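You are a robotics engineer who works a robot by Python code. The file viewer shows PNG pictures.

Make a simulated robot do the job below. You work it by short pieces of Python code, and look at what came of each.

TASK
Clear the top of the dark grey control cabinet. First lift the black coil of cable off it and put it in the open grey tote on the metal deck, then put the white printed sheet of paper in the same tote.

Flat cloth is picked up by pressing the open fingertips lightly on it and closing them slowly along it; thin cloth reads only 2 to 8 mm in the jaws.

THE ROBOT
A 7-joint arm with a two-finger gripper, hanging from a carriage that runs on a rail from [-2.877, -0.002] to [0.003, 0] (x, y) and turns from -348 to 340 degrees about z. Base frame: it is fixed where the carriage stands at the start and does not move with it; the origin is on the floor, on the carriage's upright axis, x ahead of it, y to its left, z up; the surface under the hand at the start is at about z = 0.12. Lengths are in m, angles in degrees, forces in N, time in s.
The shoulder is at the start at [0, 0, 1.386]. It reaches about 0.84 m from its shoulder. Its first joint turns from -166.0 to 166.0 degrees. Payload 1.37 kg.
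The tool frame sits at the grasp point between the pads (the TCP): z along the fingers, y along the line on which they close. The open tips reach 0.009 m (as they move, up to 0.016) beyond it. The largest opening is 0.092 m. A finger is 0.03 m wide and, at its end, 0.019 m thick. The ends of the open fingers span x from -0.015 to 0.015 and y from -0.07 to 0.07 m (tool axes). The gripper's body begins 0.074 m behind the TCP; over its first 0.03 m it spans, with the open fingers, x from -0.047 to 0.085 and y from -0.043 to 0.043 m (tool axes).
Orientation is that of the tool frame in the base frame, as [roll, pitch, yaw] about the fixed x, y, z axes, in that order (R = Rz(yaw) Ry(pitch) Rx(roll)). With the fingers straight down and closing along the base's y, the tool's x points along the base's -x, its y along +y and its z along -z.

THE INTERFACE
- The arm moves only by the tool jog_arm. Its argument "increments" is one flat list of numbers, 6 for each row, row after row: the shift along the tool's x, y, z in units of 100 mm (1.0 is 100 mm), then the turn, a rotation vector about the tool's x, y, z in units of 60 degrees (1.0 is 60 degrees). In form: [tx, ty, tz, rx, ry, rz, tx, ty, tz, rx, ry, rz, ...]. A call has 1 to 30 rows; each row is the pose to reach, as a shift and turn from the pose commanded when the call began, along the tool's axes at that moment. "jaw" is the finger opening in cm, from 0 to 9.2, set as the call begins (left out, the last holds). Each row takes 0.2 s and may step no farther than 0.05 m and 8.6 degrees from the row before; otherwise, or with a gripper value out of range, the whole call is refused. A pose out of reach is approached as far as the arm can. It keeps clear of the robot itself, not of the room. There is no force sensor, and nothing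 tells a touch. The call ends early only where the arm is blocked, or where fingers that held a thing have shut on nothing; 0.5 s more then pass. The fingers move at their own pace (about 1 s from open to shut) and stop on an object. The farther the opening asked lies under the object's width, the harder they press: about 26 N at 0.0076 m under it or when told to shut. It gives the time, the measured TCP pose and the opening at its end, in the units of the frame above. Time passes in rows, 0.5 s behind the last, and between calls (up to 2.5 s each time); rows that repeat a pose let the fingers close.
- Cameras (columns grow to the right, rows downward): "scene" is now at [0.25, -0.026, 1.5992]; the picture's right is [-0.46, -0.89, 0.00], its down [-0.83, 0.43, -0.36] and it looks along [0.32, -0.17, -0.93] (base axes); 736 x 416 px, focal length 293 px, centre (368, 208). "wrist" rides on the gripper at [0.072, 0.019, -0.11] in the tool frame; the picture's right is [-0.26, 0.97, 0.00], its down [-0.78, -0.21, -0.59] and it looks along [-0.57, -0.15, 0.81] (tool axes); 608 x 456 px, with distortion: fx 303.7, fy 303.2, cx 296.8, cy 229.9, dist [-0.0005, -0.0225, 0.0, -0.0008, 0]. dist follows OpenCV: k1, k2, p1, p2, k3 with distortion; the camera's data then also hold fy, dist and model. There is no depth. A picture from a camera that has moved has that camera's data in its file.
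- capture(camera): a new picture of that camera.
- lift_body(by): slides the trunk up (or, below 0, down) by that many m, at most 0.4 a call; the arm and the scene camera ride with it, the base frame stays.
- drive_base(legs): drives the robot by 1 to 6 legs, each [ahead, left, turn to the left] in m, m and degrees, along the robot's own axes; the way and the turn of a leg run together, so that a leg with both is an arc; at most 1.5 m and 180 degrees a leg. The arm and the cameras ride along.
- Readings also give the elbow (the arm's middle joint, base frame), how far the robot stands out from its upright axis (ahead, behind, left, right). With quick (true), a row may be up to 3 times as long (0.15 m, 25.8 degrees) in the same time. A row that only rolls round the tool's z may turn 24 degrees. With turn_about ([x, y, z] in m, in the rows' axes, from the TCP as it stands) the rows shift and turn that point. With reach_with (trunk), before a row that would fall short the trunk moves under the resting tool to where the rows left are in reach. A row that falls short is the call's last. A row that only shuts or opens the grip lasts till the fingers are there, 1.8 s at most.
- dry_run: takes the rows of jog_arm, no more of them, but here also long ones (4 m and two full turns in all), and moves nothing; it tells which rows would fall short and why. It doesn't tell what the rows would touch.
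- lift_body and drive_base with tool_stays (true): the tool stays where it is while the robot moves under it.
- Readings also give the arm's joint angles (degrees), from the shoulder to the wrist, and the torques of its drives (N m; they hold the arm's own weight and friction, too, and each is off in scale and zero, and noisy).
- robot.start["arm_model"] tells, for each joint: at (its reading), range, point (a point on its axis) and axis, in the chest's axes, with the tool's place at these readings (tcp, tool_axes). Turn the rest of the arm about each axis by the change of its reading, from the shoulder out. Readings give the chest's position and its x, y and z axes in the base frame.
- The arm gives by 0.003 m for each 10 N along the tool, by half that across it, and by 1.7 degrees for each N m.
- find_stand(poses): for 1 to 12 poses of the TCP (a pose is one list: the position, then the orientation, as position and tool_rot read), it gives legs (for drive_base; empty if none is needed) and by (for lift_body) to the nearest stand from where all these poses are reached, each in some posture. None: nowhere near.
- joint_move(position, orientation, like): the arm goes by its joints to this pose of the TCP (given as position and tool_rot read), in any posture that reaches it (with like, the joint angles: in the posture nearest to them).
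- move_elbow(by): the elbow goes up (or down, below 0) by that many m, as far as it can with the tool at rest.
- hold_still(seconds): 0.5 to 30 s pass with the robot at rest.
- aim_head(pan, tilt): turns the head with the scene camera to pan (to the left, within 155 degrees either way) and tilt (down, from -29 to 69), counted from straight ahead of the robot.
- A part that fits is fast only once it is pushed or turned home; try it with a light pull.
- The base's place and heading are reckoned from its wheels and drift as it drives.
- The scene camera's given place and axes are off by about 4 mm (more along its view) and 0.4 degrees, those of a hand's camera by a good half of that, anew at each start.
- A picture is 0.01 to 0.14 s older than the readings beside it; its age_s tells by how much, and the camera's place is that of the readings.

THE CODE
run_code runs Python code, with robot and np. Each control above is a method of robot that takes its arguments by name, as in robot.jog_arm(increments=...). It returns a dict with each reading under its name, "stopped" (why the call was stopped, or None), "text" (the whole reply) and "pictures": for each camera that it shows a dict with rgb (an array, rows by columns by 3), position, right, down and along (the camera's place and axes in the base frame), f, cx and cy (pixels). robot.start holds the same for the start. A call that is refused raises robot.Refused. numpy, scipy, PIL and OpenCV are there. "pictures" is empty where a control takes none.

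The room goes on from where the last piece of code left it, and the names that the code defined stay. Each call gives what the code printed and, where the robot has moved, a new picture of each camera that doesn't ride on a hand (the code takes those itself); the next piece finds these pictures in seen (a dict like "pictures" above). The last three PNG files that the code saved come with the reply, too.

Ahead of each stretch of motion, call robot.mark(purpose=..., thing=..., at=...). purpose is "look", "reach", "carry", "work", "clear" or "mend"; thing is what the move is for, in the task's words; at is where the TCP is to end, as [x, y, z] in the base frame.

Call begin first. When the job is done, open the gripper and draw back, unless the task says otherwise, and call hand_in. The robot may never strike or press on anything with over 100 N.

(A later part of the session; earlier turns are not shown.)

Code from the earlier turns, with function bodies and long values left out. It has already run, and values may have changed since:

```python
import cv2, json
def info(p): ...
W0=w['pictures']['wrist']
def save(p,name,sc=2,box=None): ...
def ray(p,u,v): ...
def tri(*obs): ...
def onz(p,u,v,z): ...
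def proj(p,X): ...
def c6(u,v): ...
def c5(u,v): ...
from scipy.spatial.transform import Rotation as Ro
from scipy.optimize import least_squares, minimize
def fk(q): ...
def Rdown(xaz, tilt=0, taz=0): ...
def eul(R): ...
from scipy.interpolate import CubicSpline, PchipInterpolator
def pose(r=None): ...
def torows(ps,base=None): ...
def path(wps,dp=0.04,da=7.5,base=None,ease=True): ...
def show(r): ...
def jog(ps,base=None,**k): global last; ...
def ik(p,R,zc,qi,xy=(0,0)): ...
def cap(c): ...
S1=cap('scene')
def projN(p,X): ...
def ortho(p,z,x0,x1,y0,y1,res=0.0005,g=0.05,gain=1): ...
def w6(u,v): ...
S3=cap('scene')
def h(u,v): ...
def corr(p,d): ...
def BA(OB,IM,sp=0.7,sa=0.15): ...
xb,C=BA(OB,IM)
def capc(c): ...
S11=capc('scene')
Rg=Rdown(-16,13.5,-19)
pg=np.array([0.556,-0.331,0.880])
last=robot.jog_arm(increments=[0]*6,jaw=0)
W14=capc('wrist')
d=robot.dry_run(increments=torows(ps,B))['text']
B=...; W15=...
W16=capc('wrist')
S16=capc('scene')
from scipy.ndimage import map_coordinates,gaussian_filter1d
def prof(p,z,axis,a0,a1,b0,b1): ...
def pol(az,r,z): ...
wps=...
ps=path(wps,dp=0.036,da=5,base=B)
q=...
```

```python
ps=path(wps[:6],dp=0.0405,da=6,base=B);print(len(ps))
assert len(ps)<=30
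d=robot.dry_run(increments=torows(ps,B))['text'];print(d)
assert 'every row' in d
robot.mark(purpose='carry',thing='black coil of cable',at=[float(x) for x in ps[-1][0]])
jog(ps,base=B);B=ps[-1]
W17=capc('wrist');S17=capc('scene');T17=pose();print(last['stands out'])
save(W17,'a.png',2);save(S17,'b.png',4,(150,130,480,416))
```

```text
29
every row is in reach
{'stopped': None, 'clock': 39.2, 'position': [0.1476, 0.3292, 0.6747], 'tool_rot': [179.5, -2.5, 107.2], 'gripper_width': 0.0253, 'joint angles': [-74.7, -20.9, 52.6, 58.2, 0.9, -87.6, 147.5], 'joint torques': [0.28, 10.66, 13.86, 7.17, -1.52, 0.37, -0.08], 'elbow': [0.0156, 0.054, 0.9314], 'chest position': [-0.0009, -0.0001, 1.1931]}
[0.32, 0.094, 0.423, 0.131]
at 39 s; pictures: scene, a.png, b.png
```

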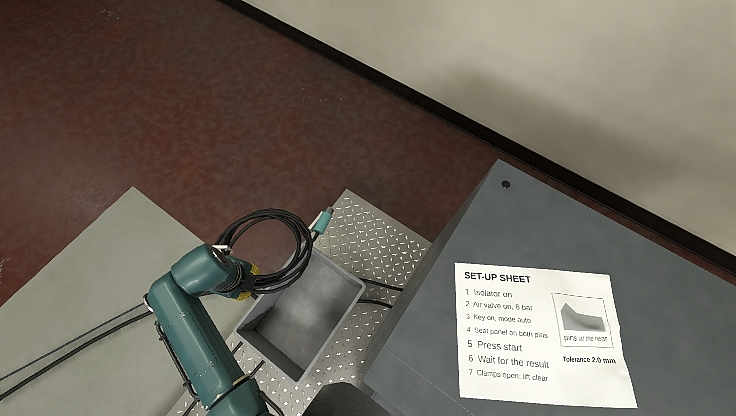

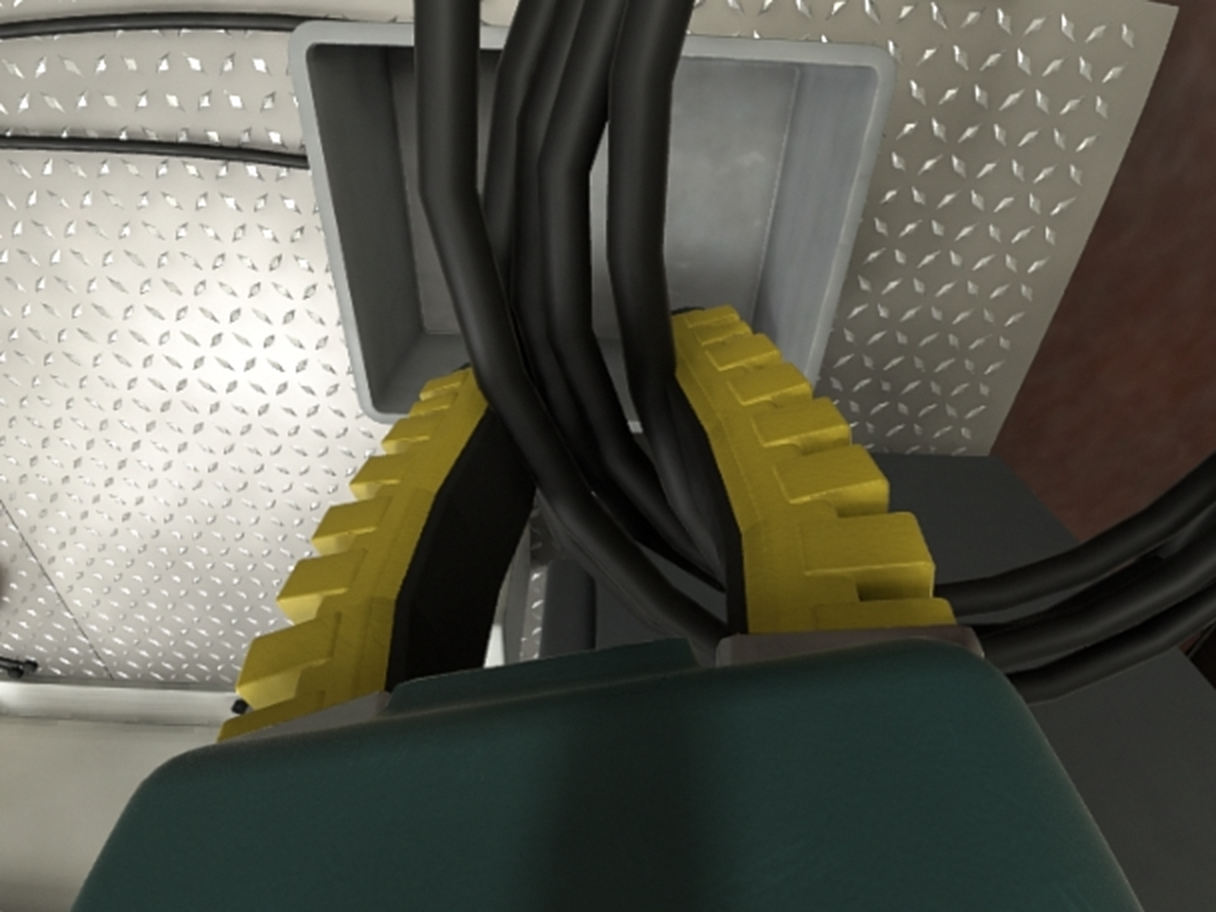

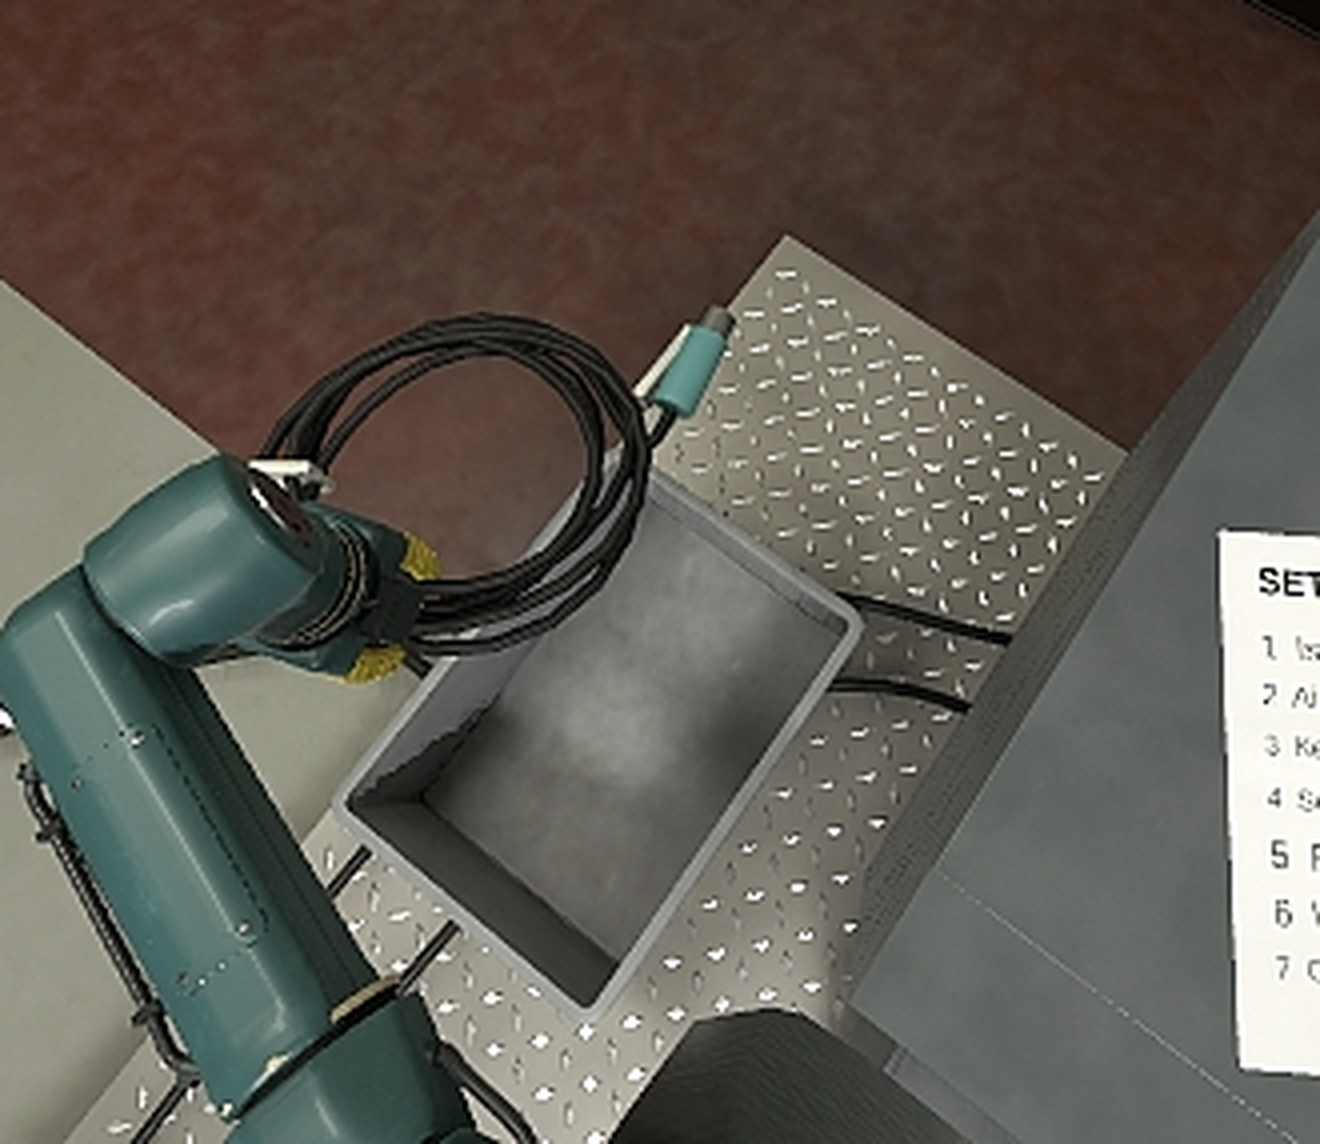

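```python
def c4(u,v): return (150+u/4-.375,130+v/4-.375)
for n,a,b in [('rim-x+y',(347,803),(307,45)),('rim-x-y',(588,1008),(377,413)),('floor-x-y',None,(423,333)),('floor+x+y',(645,500),(798,68))]:
    if a: print(n,tri((S17,*c4(*a)),(W17,*h(*b))))
print('rim+x+y',tri((S16,305.5,246.5),(W17,*h(879,66))))
for z in(0.125,0.135): print(z,[onz(W17,*h(*b),z) for b in[(423,333),(798,68),(757,335),(387,50)]],onz(S17,*c4(425,795),z),onz(S17,*c4(615,962),z),onz(S17,*c4(820,622),z))
for z in(0.29,0.3): print(z,[onz(W17,*h(*b),z) for b in[(305,55),(373,403),(320,43),(865,64),(879,78),(805,380),(395,414)]])
# coil model at its first place
S0c,W1c,W3c,W0c=C['S0'],C['W1'],C['W3'],C['W0']
tip=tri((S0c,*c6(1088,533)),(W1c,*h(522,556)),(W3c,*h(1150,590)));print(tip)
p0=tri((S0c,*c6(918,555)),(W1c,*h(536,481)),(W3c,*h(993,576)));print(p0)
t1=tri((S0c,*c6(520,142)),(W0c,*h(152,720)));t2=tri((S0c,*c6(562,200)),(W0c,*h(120,695)));print(t1,t2)
out=[onz(S0c,*c6(*a),0.885) for a in[(412,310),(425,235),(480,170),(590,133),(690,155),(790,210),(870,290),(915,380),(905,470),(850,555),(770,597),(670,612),(570,590),(490,535),(435,450)]]
out=np.array(out);print(out.min(0),out.max(0))
gp=np.array([0.562,-0.309,0.882])
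pT,RT=T17
def coilT(x,X): return pT+x[3:6]+Ro.from_rotvec(x[:3]).apply(np.array(X)-gp)
sil=np.array([c4(*a) for a in[(268,448),(310,385),(385,340),(475,313),(560,333),(620,380),(652,440),(643,510),(607,580),(545,630),(480,653)]])
th=np.linspace(0,1,len(out)+1);ring=CubicSpline(th,np.vstack([out,out[:1]]),bc_type='periodic')(np.linspace(0,1,600))
def f(x):
    r=[]
    for X,a in[(tip[0],(722,312)),(p0[0],(672,405)),(t2[0],(315,466))]: r+=list(proj(S17,coilT(x,X))-c4(*a))
    u,v=projN(S17,coilT(x,ring));r+=[np.hypot(u-a,v-b).min() for a,b in sil]
    return np.r_[r,x[3:]/0.003]
r=least_squares(f,[0,0,2.1,0,0,0]);xc=r.x;print(xc,r.fun.round(1))
CO=(coilT(xc,np.vstack([ring[::20],p0[0],tip[0],t1[0]]))-pT)@RT
print(CO.round(3))
```

```text
rim-x+y (array([-0.0408,  0.3943,  0.3101]), [0.0021, 0.0021])
rim-x-y (array([-0.038 ,  0.1217,  0.3151]), [0.0009, 0.0009])
floor+x+y (array([0.3253, 0.3937, 0.1526]), [0.0013, 0.0013])
rim+x+y (array([0.3334, 0.3936, 0.2992]), [0.0056, 0.0056])
0.125 [array([-0.043,  0.12 ,  0.125]), array([0.332 , 0.3928, 0.125 ]), array([0.3417, 0.1321, 0.125 ]), array([-0.0438,  0.3928,  0.125 ])] [-0.0354  0.3955  0.125 ] [-0.0408  0.1418  0.125 ] [0.3321 0.1663 0.125 ]
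0.135 [array([-0.0402,  0.1241,  0.135 ]), array([0.3291, 0.3929, 0.135 ]), array([0.3387, 0.1361, 0.135 ]), array([-0.0409,  0.3928,  0.135 ])] [-0.0332  0.3926  0.135 ] [-0.0386  0.1409  0.135 ] [0.3314 0.1652 0.135 ]
0.29 [array([-0.0535,  0.3892,  0.29  ]), array([-0.0507,  0.1178,  0.29  ]), array([-0.0417,  0.3964,  0.29  ]), array([0.3314, 0.3981, 0.29  ]), array([0.3435, 0.3903, 0.29  ]), array([0.3443, 0.1565, 0.29  ]), array([-0.0319,  0.1068,  0.29  ])]
0.3 [array([-0.0495,  0.3893,  0.3   ]), array([-0.0467,  0.1234,  0.3   ]), array([-0.038 ,  0.3964,  0.3   ]), array([0.3277, 0.398 , 0.3   ]), array([0.3395, 0.3904, 0.3   ]), array([0.3403, 0.1613, 0.3   ]), array([-0.0284,  0.1126,  0.3   ])]
(array([ 0.3688, -0.5229,  0.8812]), [0.0013, 0.0015, 0.0009])
(array([ 0.3964, -0.4479,  0.8813]), [0.001, 0.0015, 0.0015])
(array([ 0.6582, -0.3931,  0.9044]), [0.0002, 0.0002]) (array([ 0.6198, -0.3937,  0.9044]), [0.0002, 0.0002])
[ 0.4082 -0.5064  0.885 ] [ 0.6643 -0.2809  0.885 ]
[ 0.0561  0.1407  2.1553  0.0004  0.0027 -0.0016] [ 0.9 -1.4  0.8 -0.2 -1.3 -0.8  1.4  0.   1.3  2.6  0.8  1.   0.4  0.1
  0.2  0.5  0.5  0.1  0.9 -0.5]
[[ 0.049 -0.013  0.001]
 [ 0.072 -0.006  0.004]
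 [ 0.088  0.003  0.007]
 [ 0.105  0.017  0.01 ]
 [ 0.119  0.038  0.014]
 [ 0.129  0.066  0.018]
 [ 0.13   0.096  0.022]
 [ 0.122  0.12   0.024]
 [ 0.107  0.14   0.026]
 [ 0.088  0.16   0.026]
 [ 0.066  0.178  0.027]
 [ 0.041  0.192  0.026]
 [ 0.015  0.202  0.025]
 [-0.011  0.207  0.023]
 [-0.036  0.206  0.021]
 [-0.058  0.199  0.018]
 [-0.079  0.186  0.014]
 [-0.099  0.169  0.01 ]
 [-0.114  0.149  0.006]
 [-0.123  0.129  0.003]
 [-0.126  0.108  0.   ]
 [-0.127  0.085 -0.003]
 [-0.124  0.063 -0.005]
 [-0.117  0.041 -0.007]
 [-0.105  0.023 -0.009]
 [-0.089  0.007 -0.009]
 [-0.072 -0.005 -0.009]
 [-0.052 -0.015 -0.008]
 [-0.024 -0.019 -0.006]
 [ 0.014 -0.018 -0.003]
 [-0.118  0.18   0.014]
 [-0.124  0.259  0.023]
 [ 0.12   0.056 -0.003]]
at 39 s; pictures: none, as the robot has not moved
```

```python
import itertools
GP=np.array([(x,y,z) for x in(-.016,.016) for y in(-.055,.055) for z in(0,-.05)]+[(x,y,z) for x in(-.047,.047) for y in(-.036,.036) for z in(-.074,-.11)]+[(x,y,z) for x in(.05,.1) for y in(-.01,.048) for z in(-.09,-.14)]+[(.045*np.cos(a),.045*np.sin(a),-.145) for a in np.arange(0,6.2,.5)])
def margins(p,R):
    c=CO@R.T+p;g=GP@R.T+p
    return np.r_[c[:,0].min()+.036,.33-c[:,0].max()-.005,c[:30,1].min()-.126,.392-c[:,1].max(),g[:,0].min()+.041,g[:,1].min()-.121],c[:,2].min()-.017
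def mk(x): return x[:3],Ro.from_rotvec([x[4],x[5],0]).as_matrix()@Rdown(np.degrees(x[3]))
for cx in(0,-.035):
    def con(x):
        p,R=mk(x);m,zl=margins(p,R)
        return np.r_[m-[.012,.012,.012,.012,.014,.014],zl-.130,.609-np.linalg.norm(p-.223*R[:,2]-[cx,0,.962])]*10
    r=minimize(lambda x:x[2]*10,[.04,.21,.17,2.15,0,0],constraints=dict(type='ineq',fun=con),method='SLSQP')
    p,R=mk(r.x);print(cx,r.success,p,np.degrees(r.x[3:]),margins(p,R));q,e=ik(p,R,.962,np.array([-94,10,0,15,0,-25,150.]),(cx,0));print(q,e,fk(q)[2][2:4])
# half width of the joint housing
for im,qq,uv,zc in[(C['S1'],[19.6,20.3,67,26,-.8,-108.5,64.9],h(808,765),1.386),(S16,[25.4,57.2,28.7,19,1.7,-91.2,170.8],(436+277/4,150+857/4),1.193)]:
    j4=fk(qq)[2][3]+[0,0,zc];a=np.radians(-qq[0]+90);l=np.array([np.cos(a),np.sin(a),0])
    print(min((np.linalg.norm(proj(im,j4+w*l)-uv),w) for w in np.arange(0,.12,.002)))
save(W17,'a.png',8,(220,220,380,350))
```

```text
0 True [0.0341 0.2077 0.1842] [127.4078   7.295    4.5123] (array([0.0187, 0.012 , 0.012 , 0.012 , 0.014 , 0.014 ]), np.float64(0.12999998912379895))
[-92.7  -9.4  14.8  34.3   7.8 -32.4 139. ] 0.0 [[ 0.0012 -0.0255 -0.1537]
 [-0.0011  0.024  -0.3057]]
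-0.035 True [0.0341 0.2077 0.1842] [127.4078   7.295    4.5123] (array([0.0187, 0.012 , 0.012 , 0.012 , 0.014 , 0.014 ]), np.float64(0.12999998912222643))
[-81.6  -6.3  13.6  32.7   9.9 -33.9 126.3] 0.0 [[-0.0025 -0.0169 -0.1549]
 [ 0.0055  0.037  -0.3051]]
(np.float64(4.6679914888025715), np.float64(0.042))
(np.float64(1.8305461350904144), np.float64(0.044))
at 39 s; pictures: a.png
```

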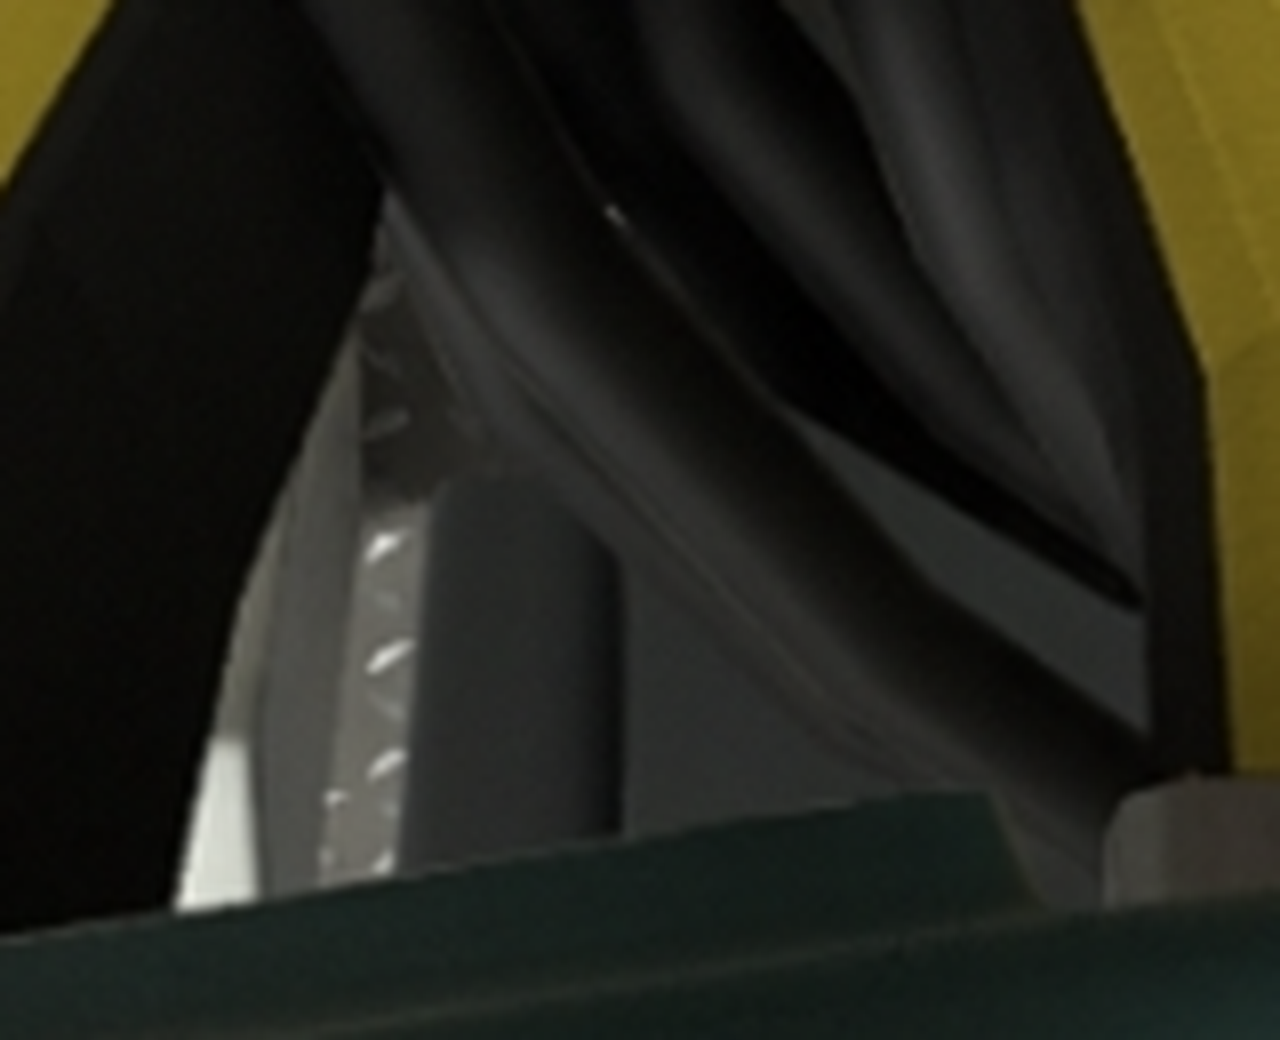

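```python
pP,RP=mk(r.x)
robot.mark(purpose='carry',thing='black coil of cable',at=[0.034,0.208,0.405])
p_before=pose()[0]
last=robot.drive_base(legs=[[-0.04,0,0]]);show(last);print(last['robot x, y, heading'],last['trunk travel left (down, up)'])
ps=path([([0.05,0.235,0.48],RP),([pP[0],pP[1],0.405],RP)],dp=0.034,da=5)
d=robot.dry_run(increments=torows(ps))['text'];print(d)
if 'every row' in d and last['gripper_width']>0.02:
    jog(ps);print(last['trunk travel left (down, up)'],last['stands out'])
    W18=capc('wrist');S18=capc('scene');p,R=pose();print(margins(p,R))
    def box(im,z,x0,x1,y0,y1,pic,sc=2,col=(255,0,0)):
        c=np.array([[x0,y0,z],[x1,y0,z],[x1,y1,z],[x0,y1,z],[x0,y0,z]]);X=np.vstack([np.linspace(a,b,25) for a,b in zip(c[:-1],c[1:])]);dots(im,X,pic,sc,col)
    def dots(im,X,pic,sc=2,col=(255,0,0)):
        for u,v in zip(*projN(pic,X)): cv2.circle(im,(int((u+.5)*sc),int((v+.5)*sc)),2,col,-1)
    im=cv2.resize(W18['rgb'],None,fx=2,fy=2,interpolation=cv2.INTER_CUBIC);box(im,.305,-.043,.337,.119,.397,W18);box(im,.13,-.036,.33,.126,.392,W18,col=(0,255,0));save(im,'a.png',1)
    im=cv2.resize(S18['rgb'],None,fx=6,fy=6,interpolation=cv2.INTER_CUBIC);box(im,.305,-.043,.337,.119,.397,S18,6);dots(im,CO@R.T+p,S18,6,(0,255,0));save(im,'b.png',1,(1200,1300,2500,2496))
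```

```text
{'stopped': None, 'clock': 40.3, 'position': [0.1064, 0.3286, 0.6749], 'tool_rot': [179.0, -2.5, 107.1], 'gripper_width': 0.0253, 'joint angles': [-75.0, -21.0, 52.6, 58.4, 0.5, -87.2, 147.8], 'joint torques': [-0.45, 9.85, 13.76, 7.7, -1.71, 0.5, 0.01], 'elbow': [-0.0243, 0.0518, 0.9319], 'chest position': [-0.0407, -0.0011, 1.1923]}
[-0.0351, -0.0021, 0.1] [-0.232, 0.428]
every row is in reach
{'stopped': None, 'clock': 43.5, 'position': [0.0352, 0.2107, 0.4021], 'tool_rot': [179.3, -8.3, 127.3], 'gripper_width': 0.0249, 'joint angles': [-79.6, 4.3, 5.7, 24.0, 11.9, -28.4, 122.1], 'joint torques': [-0.4, 6.72, 7.03, 3.01, -0.69, 0.54, -0.05], 'elbow': [-0.0262, 0.0717, 0.8907], 'chest position': [-0.0405, -0.0008, 1.1923]}
[-0.232, 0.428] [0.32, 0.094, 0.288, 0.094]
(array([0.02  , 0.0107, 0.0148, 0.0091, 0.0153, 0.0175]), np.float64(0.3477059760175594))
at 43 s; pictures: scene, a.png, b.png
```

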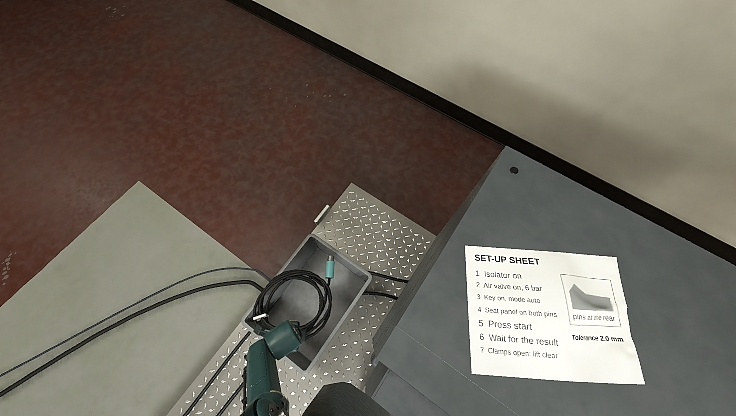

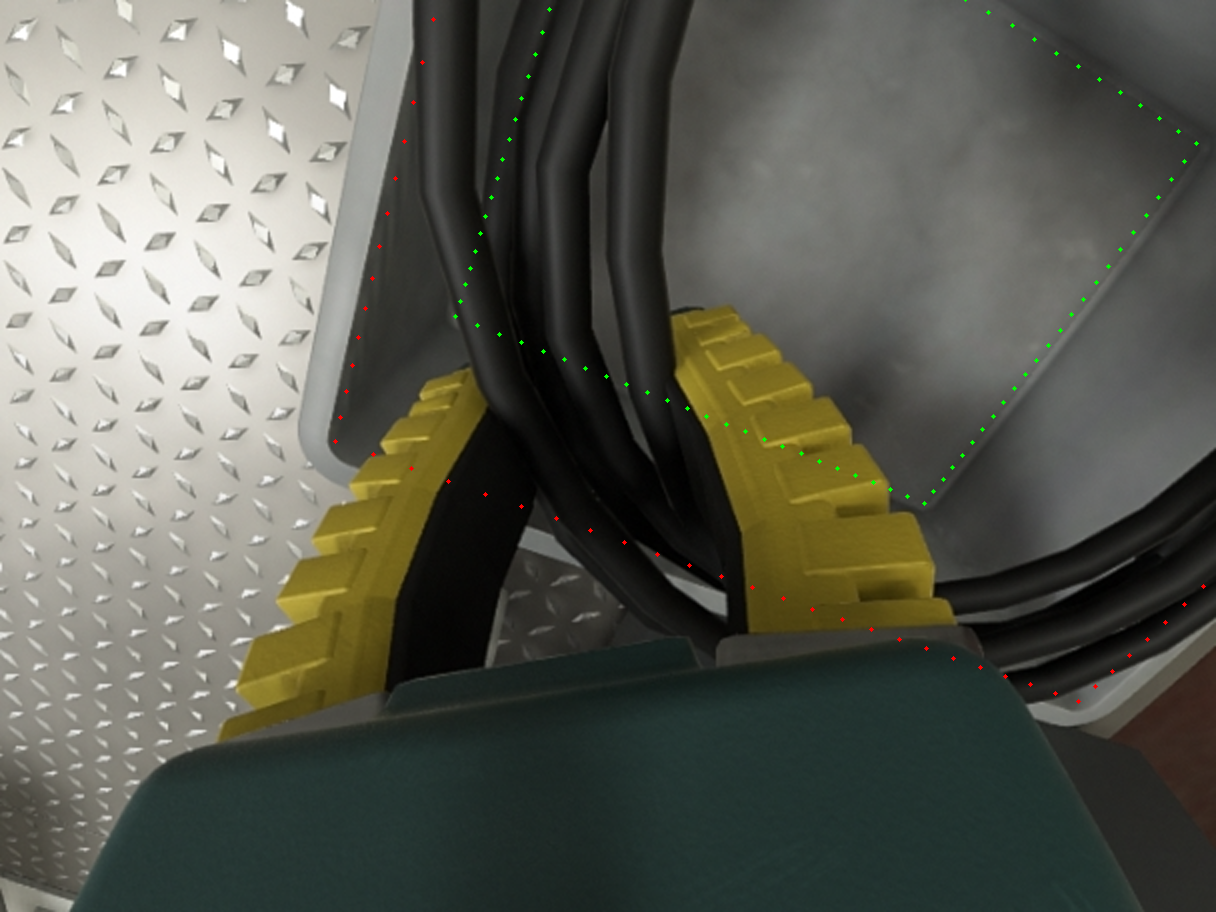

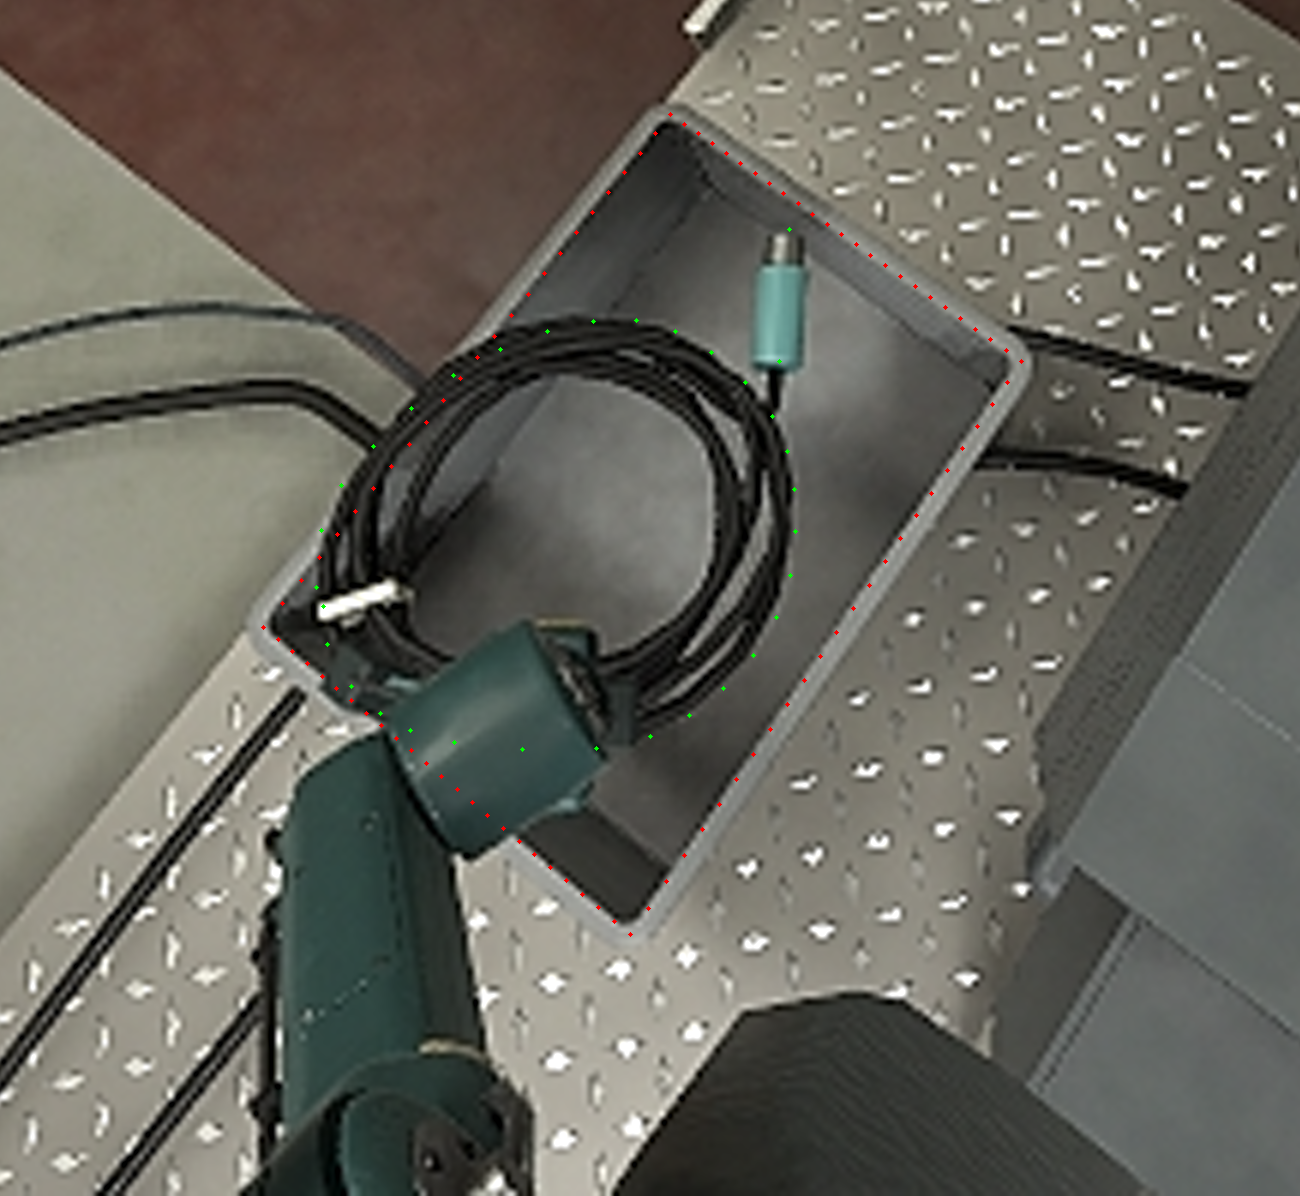

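```python
robot.mark(purpose='carry',thing='black coil of cable',at=[0.035,0.21,0.174])
last=robot.lift_body(by=-0.228);show(last);print(last['trunk travel left (down, up)'])
W19=capc('wrist');S19=capc('scene');p,R=pose();print(margins(p,R))
im=cv2.resize(W19['rgb'],None,fx=2,fy=2,interpolation=cv2.INTER_CUBIC);box(im,.13,-.036,.33,.126,.392,W19,col=(0,255,0));save(im,'a.png',1)
save(S19,'b.png',5,(190,190,430,416))
```

```text
{'stopped': None, 'clock': 46.9, 'position': [0.0375, 0.2096, 0.1743], 'tool_rot': [178.2, -8.2, 127.8], 'gripper_width': 0.0212, 'joint angles': [-80.3, 5.5, 3.7, 23.8, 10.7, -26.6, 123.4], 'joint torques': [0.14, 7.01, 6.61, 2.62, -0.5, 0.63, 0.03], 'elbow': [-0.0272, 0.0732, 0.6638], 'chest position': [-0.0402, 0.0004, 0.9688]}
[-0.004, 0.656]
(array([0.0218, 0.0082, 0.0142, 0.0099, 0.0155, 0.0154]), np.float64(0.12505396689054127))
at 47 s; pictures: scene, a.png, b.png
```

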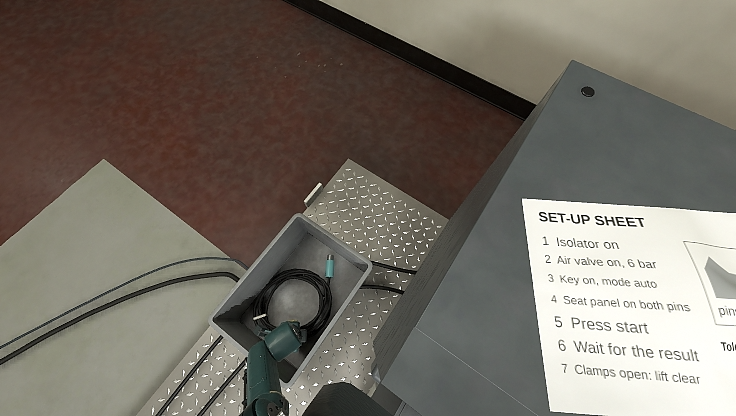

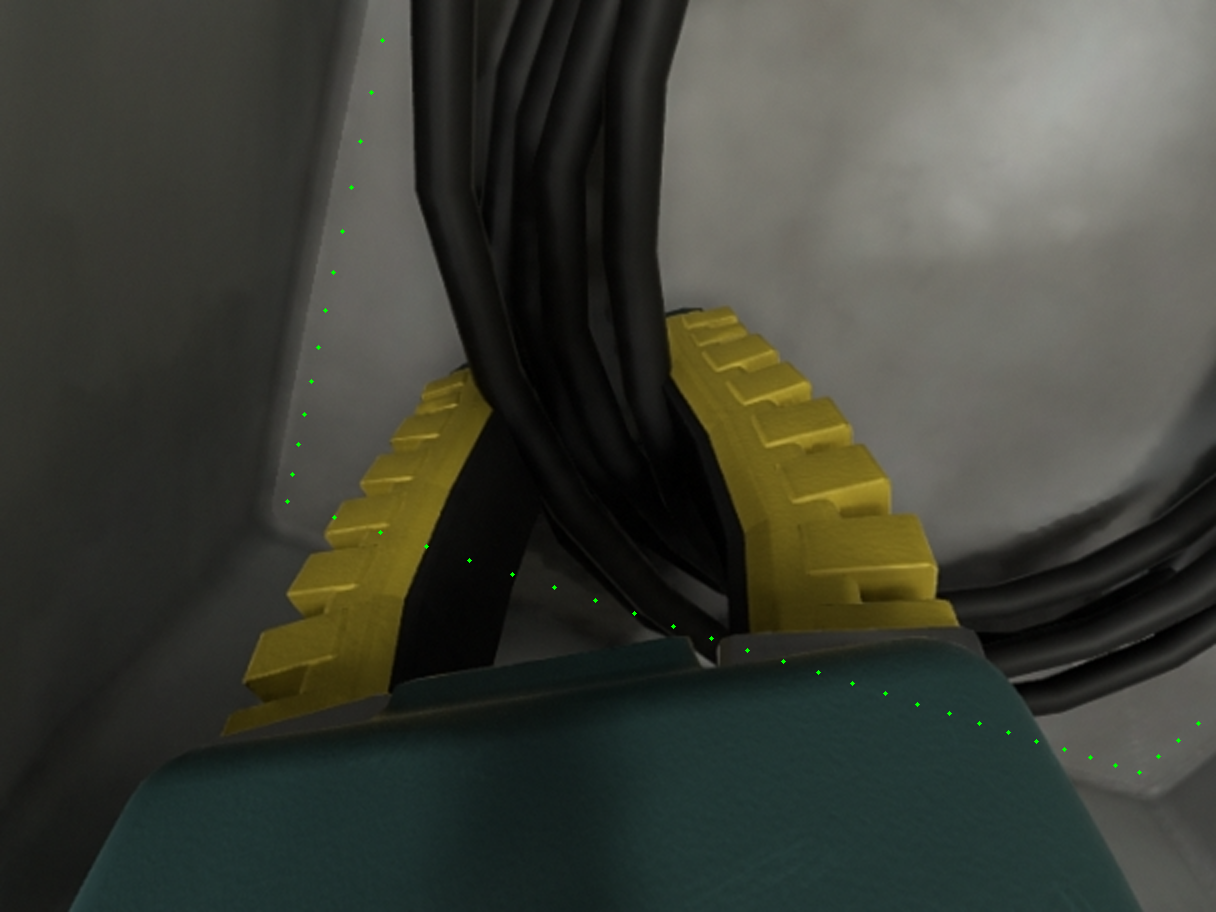

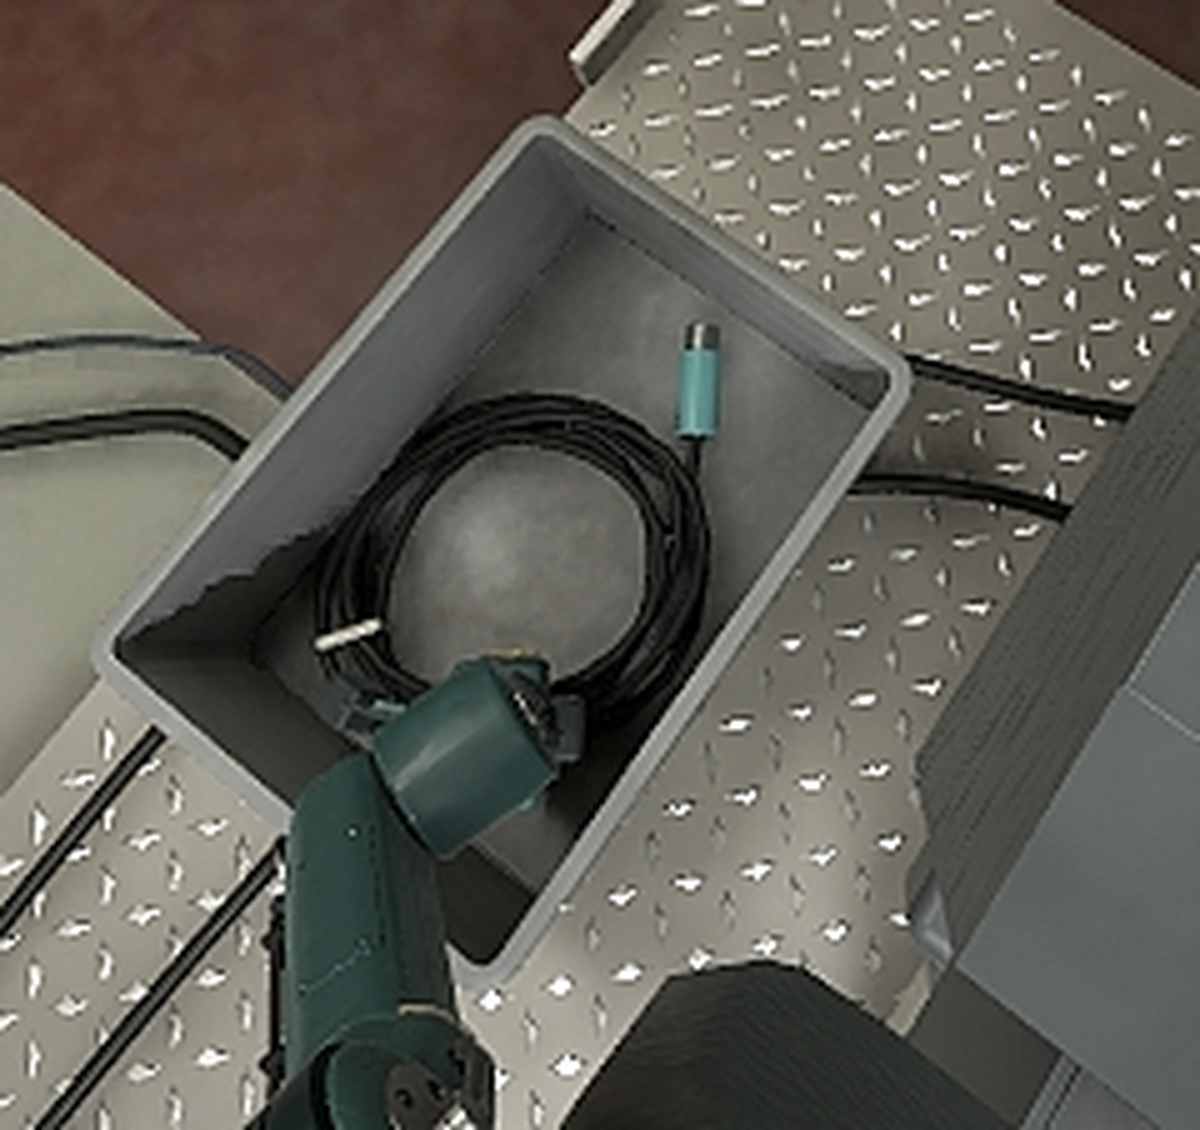

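```python
robot.mark(purpose='clear',thing='black coil of cable',at=[0.037,0.21,0.48])
last=robot.jog_arm(increments=[0]*6,jaw=6.0);show(last)
W20=capc('wrist')
last=robot.lift_body(by=0.31);show(last)
W21=capc('wrist');S21=capc('scene')
save(np.hstack([W20['rgb'],W21['rgb']]),'a.png',1.3)
save(np.hstack([ortho(s,0.866,0.18,0.62,-0.45,0.0,0.0006) for s in(S17,S21)]),'b.png',1)
```

```text
{'stopped': None, 'clock': 48.6, 'position': [0.0365, 0.2101, 0.1736], 'tool_rot': [179.3, -8.6, 127.6], 'gripper_width': 0.0613, 'joint angles': [-79.3, 4.8, 4.7, 24.6, 12.6, -28.3, 121.0], 'joint torques': [-0.18, 5.47, 5.72, 2.15, -0.38, 0.09, 0.0], 'elbow': [-0.0284, 0.0709, 0.6646], 'chest position': [-0.0404, -0.0011, 0.9654]}
{'stopped': None, 'clock': 52.7, 'position': [0.0356, 0.2109, 0.4841], 'tool_rot': [179.1, -8.6, 127.6], 'gripper_width': 0.0613, 'joint angles': [-79.3, 2.2, 9.6, 22.5, 12.5, -28.5, 121.1], 'joint torques': [0.06, 5.15, 5.96, 2.22, -0.37, -0.01, 0.03], 'elbow': [-0.0271, 0.0722, 0.972], 'chest position': [-0.0396, 0.0008, 1.2747]}
at 53 s; pictures: scene, a.png, b.png
```

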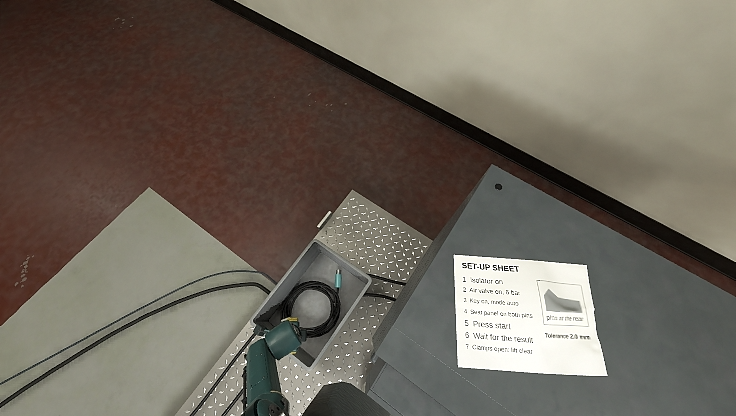

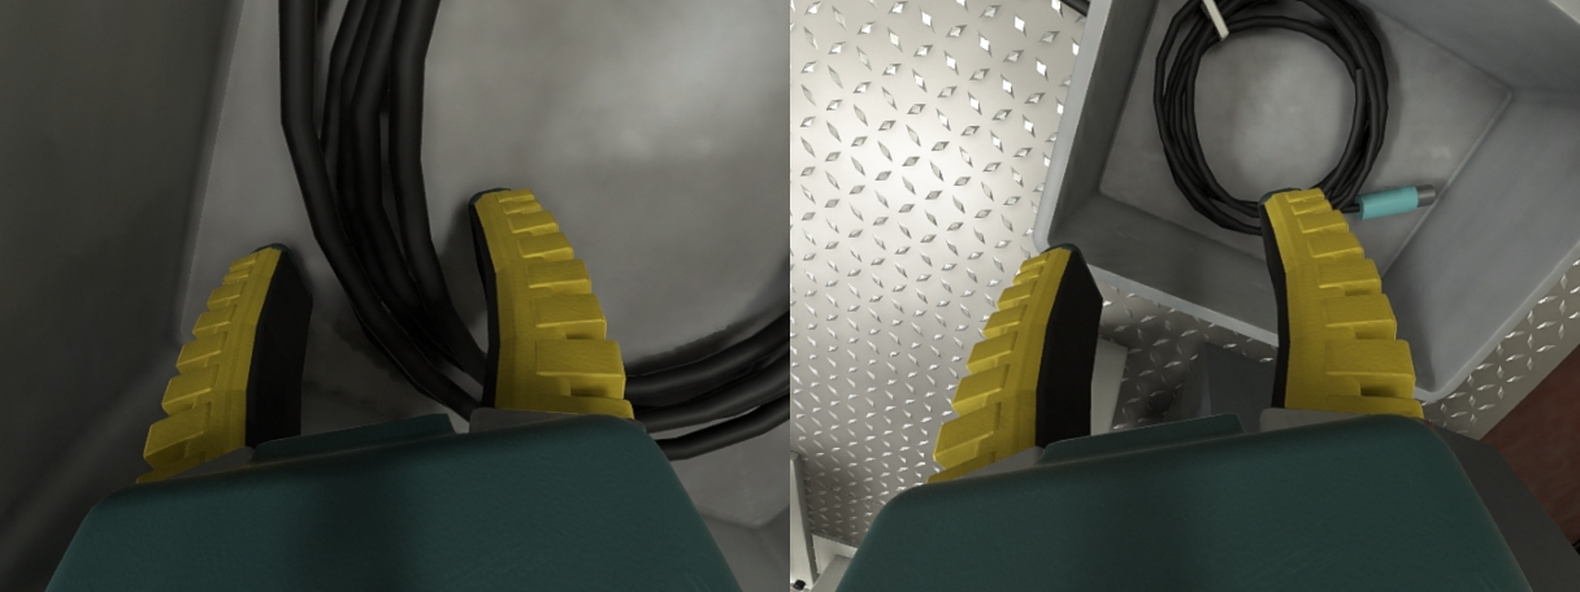

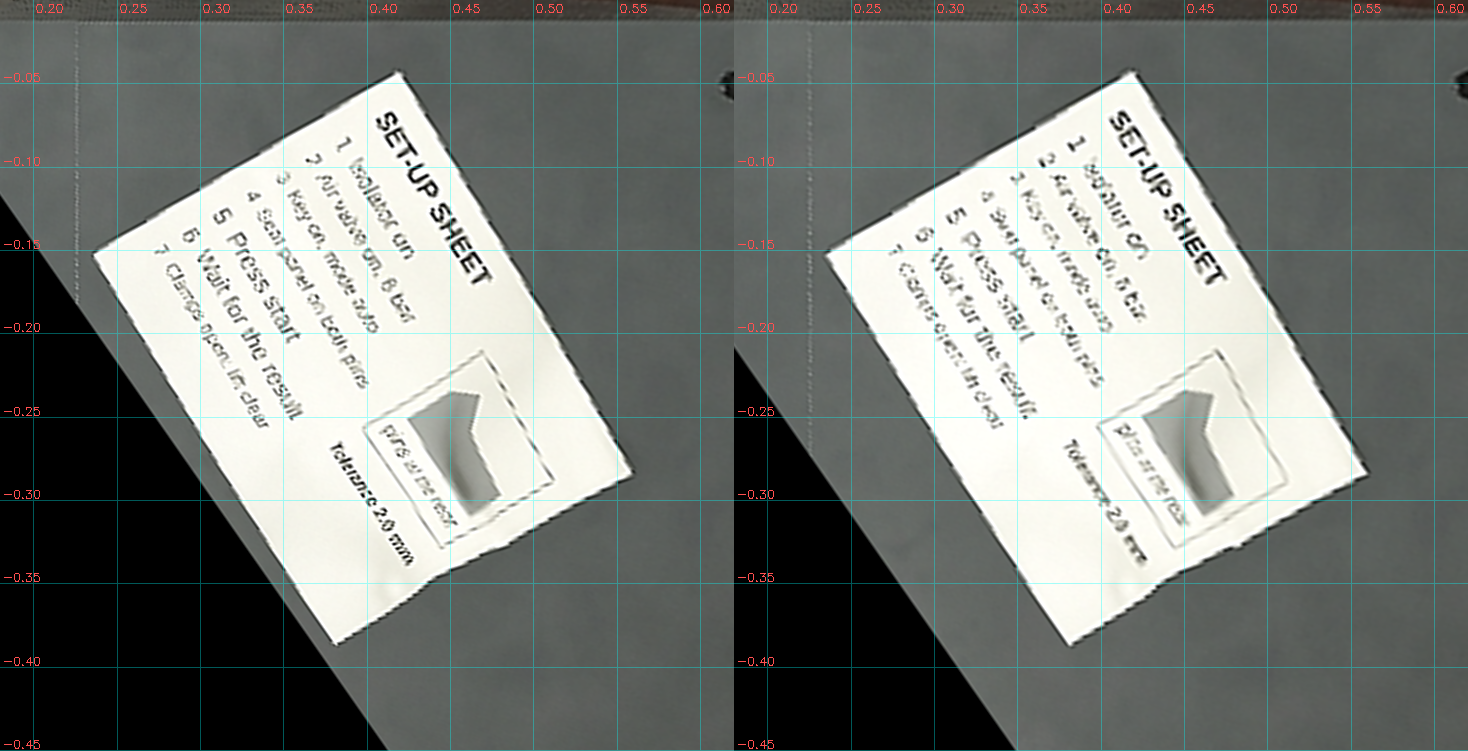

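```python
Wt=dict(W0);pp,RR=pose(robot.start);Wc=corr(W0,xb[6:12])
Wt.update(position=RR.T@(Wc['position']-pp),right=RR.T@Wc['right'],down=RR.T@Wc['down'],along=RR.T@Wc['along'])
for w_,a,b in[(.0914,(875,277),(328,409)),(.081,(825,281),(372,394)),(.0708,(785,286),(398,383)),(.0658,(765,289),(415,379)),(.026,(681,310),(487,360)),(0,(600,335),(555,350))]:
    o=[]
    for uv in(a,b):
        c,d=ray(Wt,*h(*uv));o.append(c+d*(0.011-c[0])/d[0])
    print(w_,o)
Rp=Rdown(211);pc=np.array([0.399,-0.217,0.915])
ps=path([([0.13,0.29,0.70],Rdown(150,6,90)),([0.29,0.24,0.92],Rdown(175,4,40)),([0.395,0.05,0.975],Rdown(195,2,0)),([0.402,-0.14,0.96],Rdown(208)),(pc,Rp)],dp=0.043)
d=robot.dry_run(increments=torows(ps))['text'];print(len(ps),d)
if 'every row' in d:
    robot.mark(purpose='reach',thing='white printed sheet of paper',at=pc.tolist())
    jog(ps,jaw=8.2)
    W22=capc('wrist');S22=capc('scene');save(W22,'a.png',2)
    save(ortho(W22,0.866,0.18,0.62,-0.45,0.0,0.0006),'b.png',1)
```

```text
0.0914 [array([0.011 , 0.0631, 0.0141]), array([ 0.011 , -0.0645,  0.0156])]
0.081 [array([0.011 , 0.0541, 0.0181]), array([ 0.011 , -0.0534,  0.0179])]
0.0708 [array([0.011 , 0.0461, 0.0206]), array([ 0.011 , -0.0473,  0.0205])]
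0.0658 [array([0.011 , 0.042 , 0.0217]), array([ 0.011 , -0.0427,  0.0203])]
0.026 [array([0.011 , 0.0229, 0.0217]), array([ 0.011 , -0.0242,  0.0209])]
0 [array([0.011 , 0.0038, 0.0191]), array([ 0.011 , -0.0069,  0.0171])]
25 every row is in reach
{'stopped': None, 'clock': 58.3, 'position': [0.395, -0.2165, 0.9152], 'tool_rot': [179.8, 0.2, -149.0], 'gripper_width': 0.0825, 'joint angles': [19.4, 12.8, 55.3, 36.9, 0.2, -105.1, -50.3], 'joint torques': [-0.6, 14.41, 13.34, 5.78, -0.89, 0.02, 0.02], 'elbow': [0.1394, -0.0666, 1.0964], 'chest position': [-0.04, 0.0003, 1.2739]}
at 58 s; pictures: scene, a.png, b.png
```

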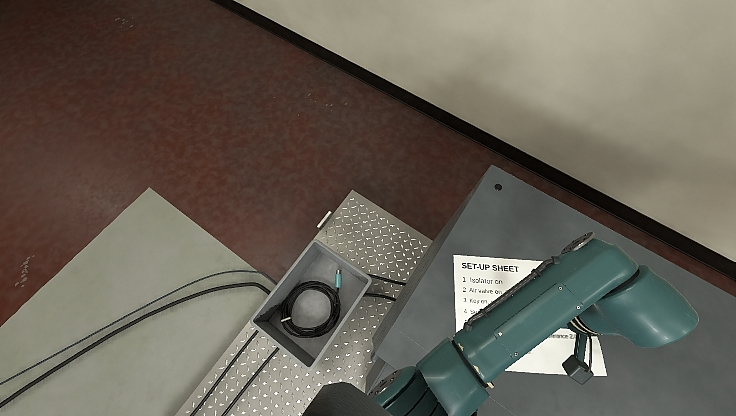

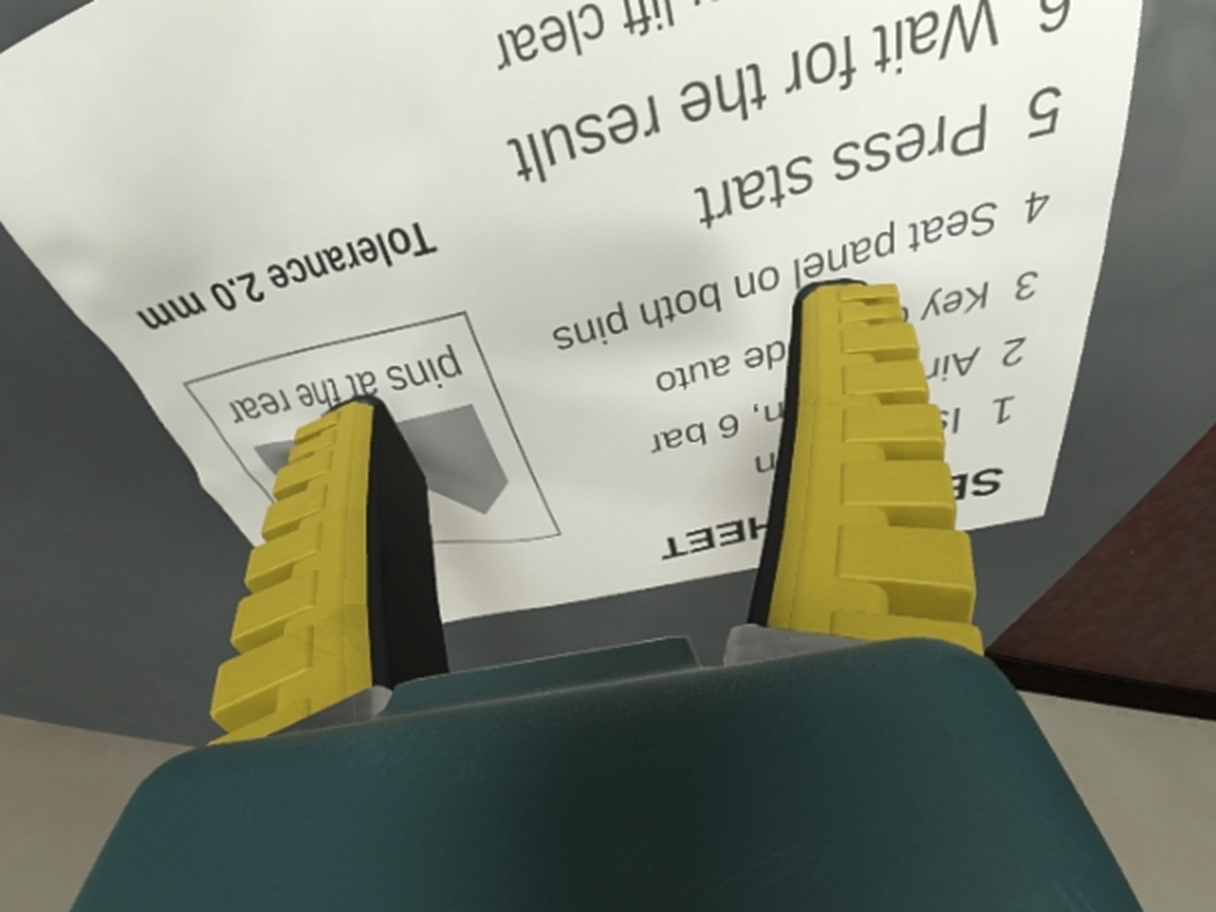

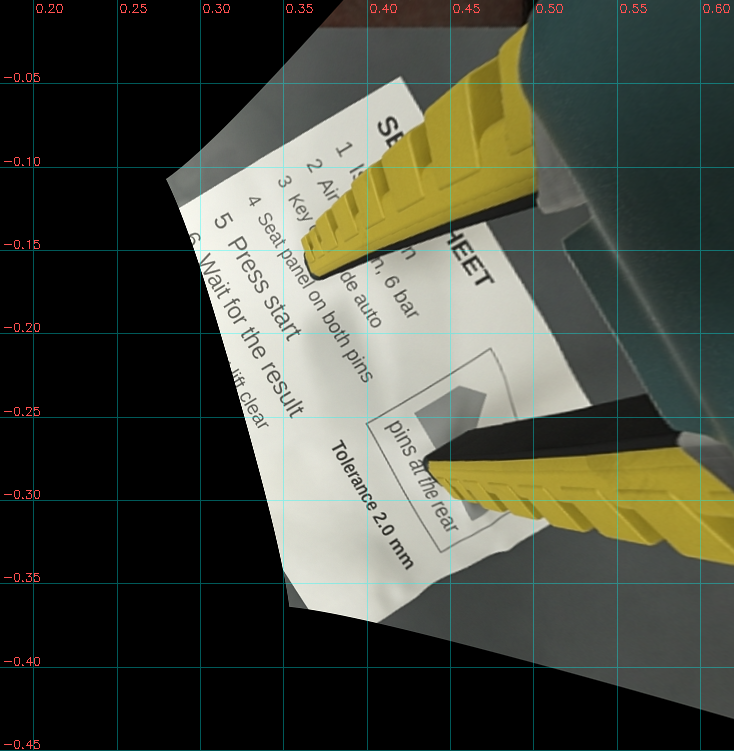

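```python
pc=np.array([0.398,-0.217,0.8758])
robot.mark(purpose='reach',thing='white printed sheet of paper',at=pc.tolist())
jog(path([(pc,Rp)],dp=0.01))
W23=capc('wrist');save(W23,'a.png',2)
```

```text
{'stopped': None, 'clock': 59.7, 'position': [0.4016, -0.2194, 0.8776], 'tool_rot': [-179.8, 0.0, -149.0], 'gripper_width': 0.0829, 'joint angles': [19.3, 14.7, 50.1, 34.3, 0.0, -99.0, -50.3], 'joint torques': [0.14, 13.6, 11.09, 4.26, -0.54, 0.22, 0.0], 'elbow': [0.147, -0.0647, 1.0915], 'chest position': [-0.0398, 0.0002, 1.2741]}
at 60 s; pictures: scene, a.png
```

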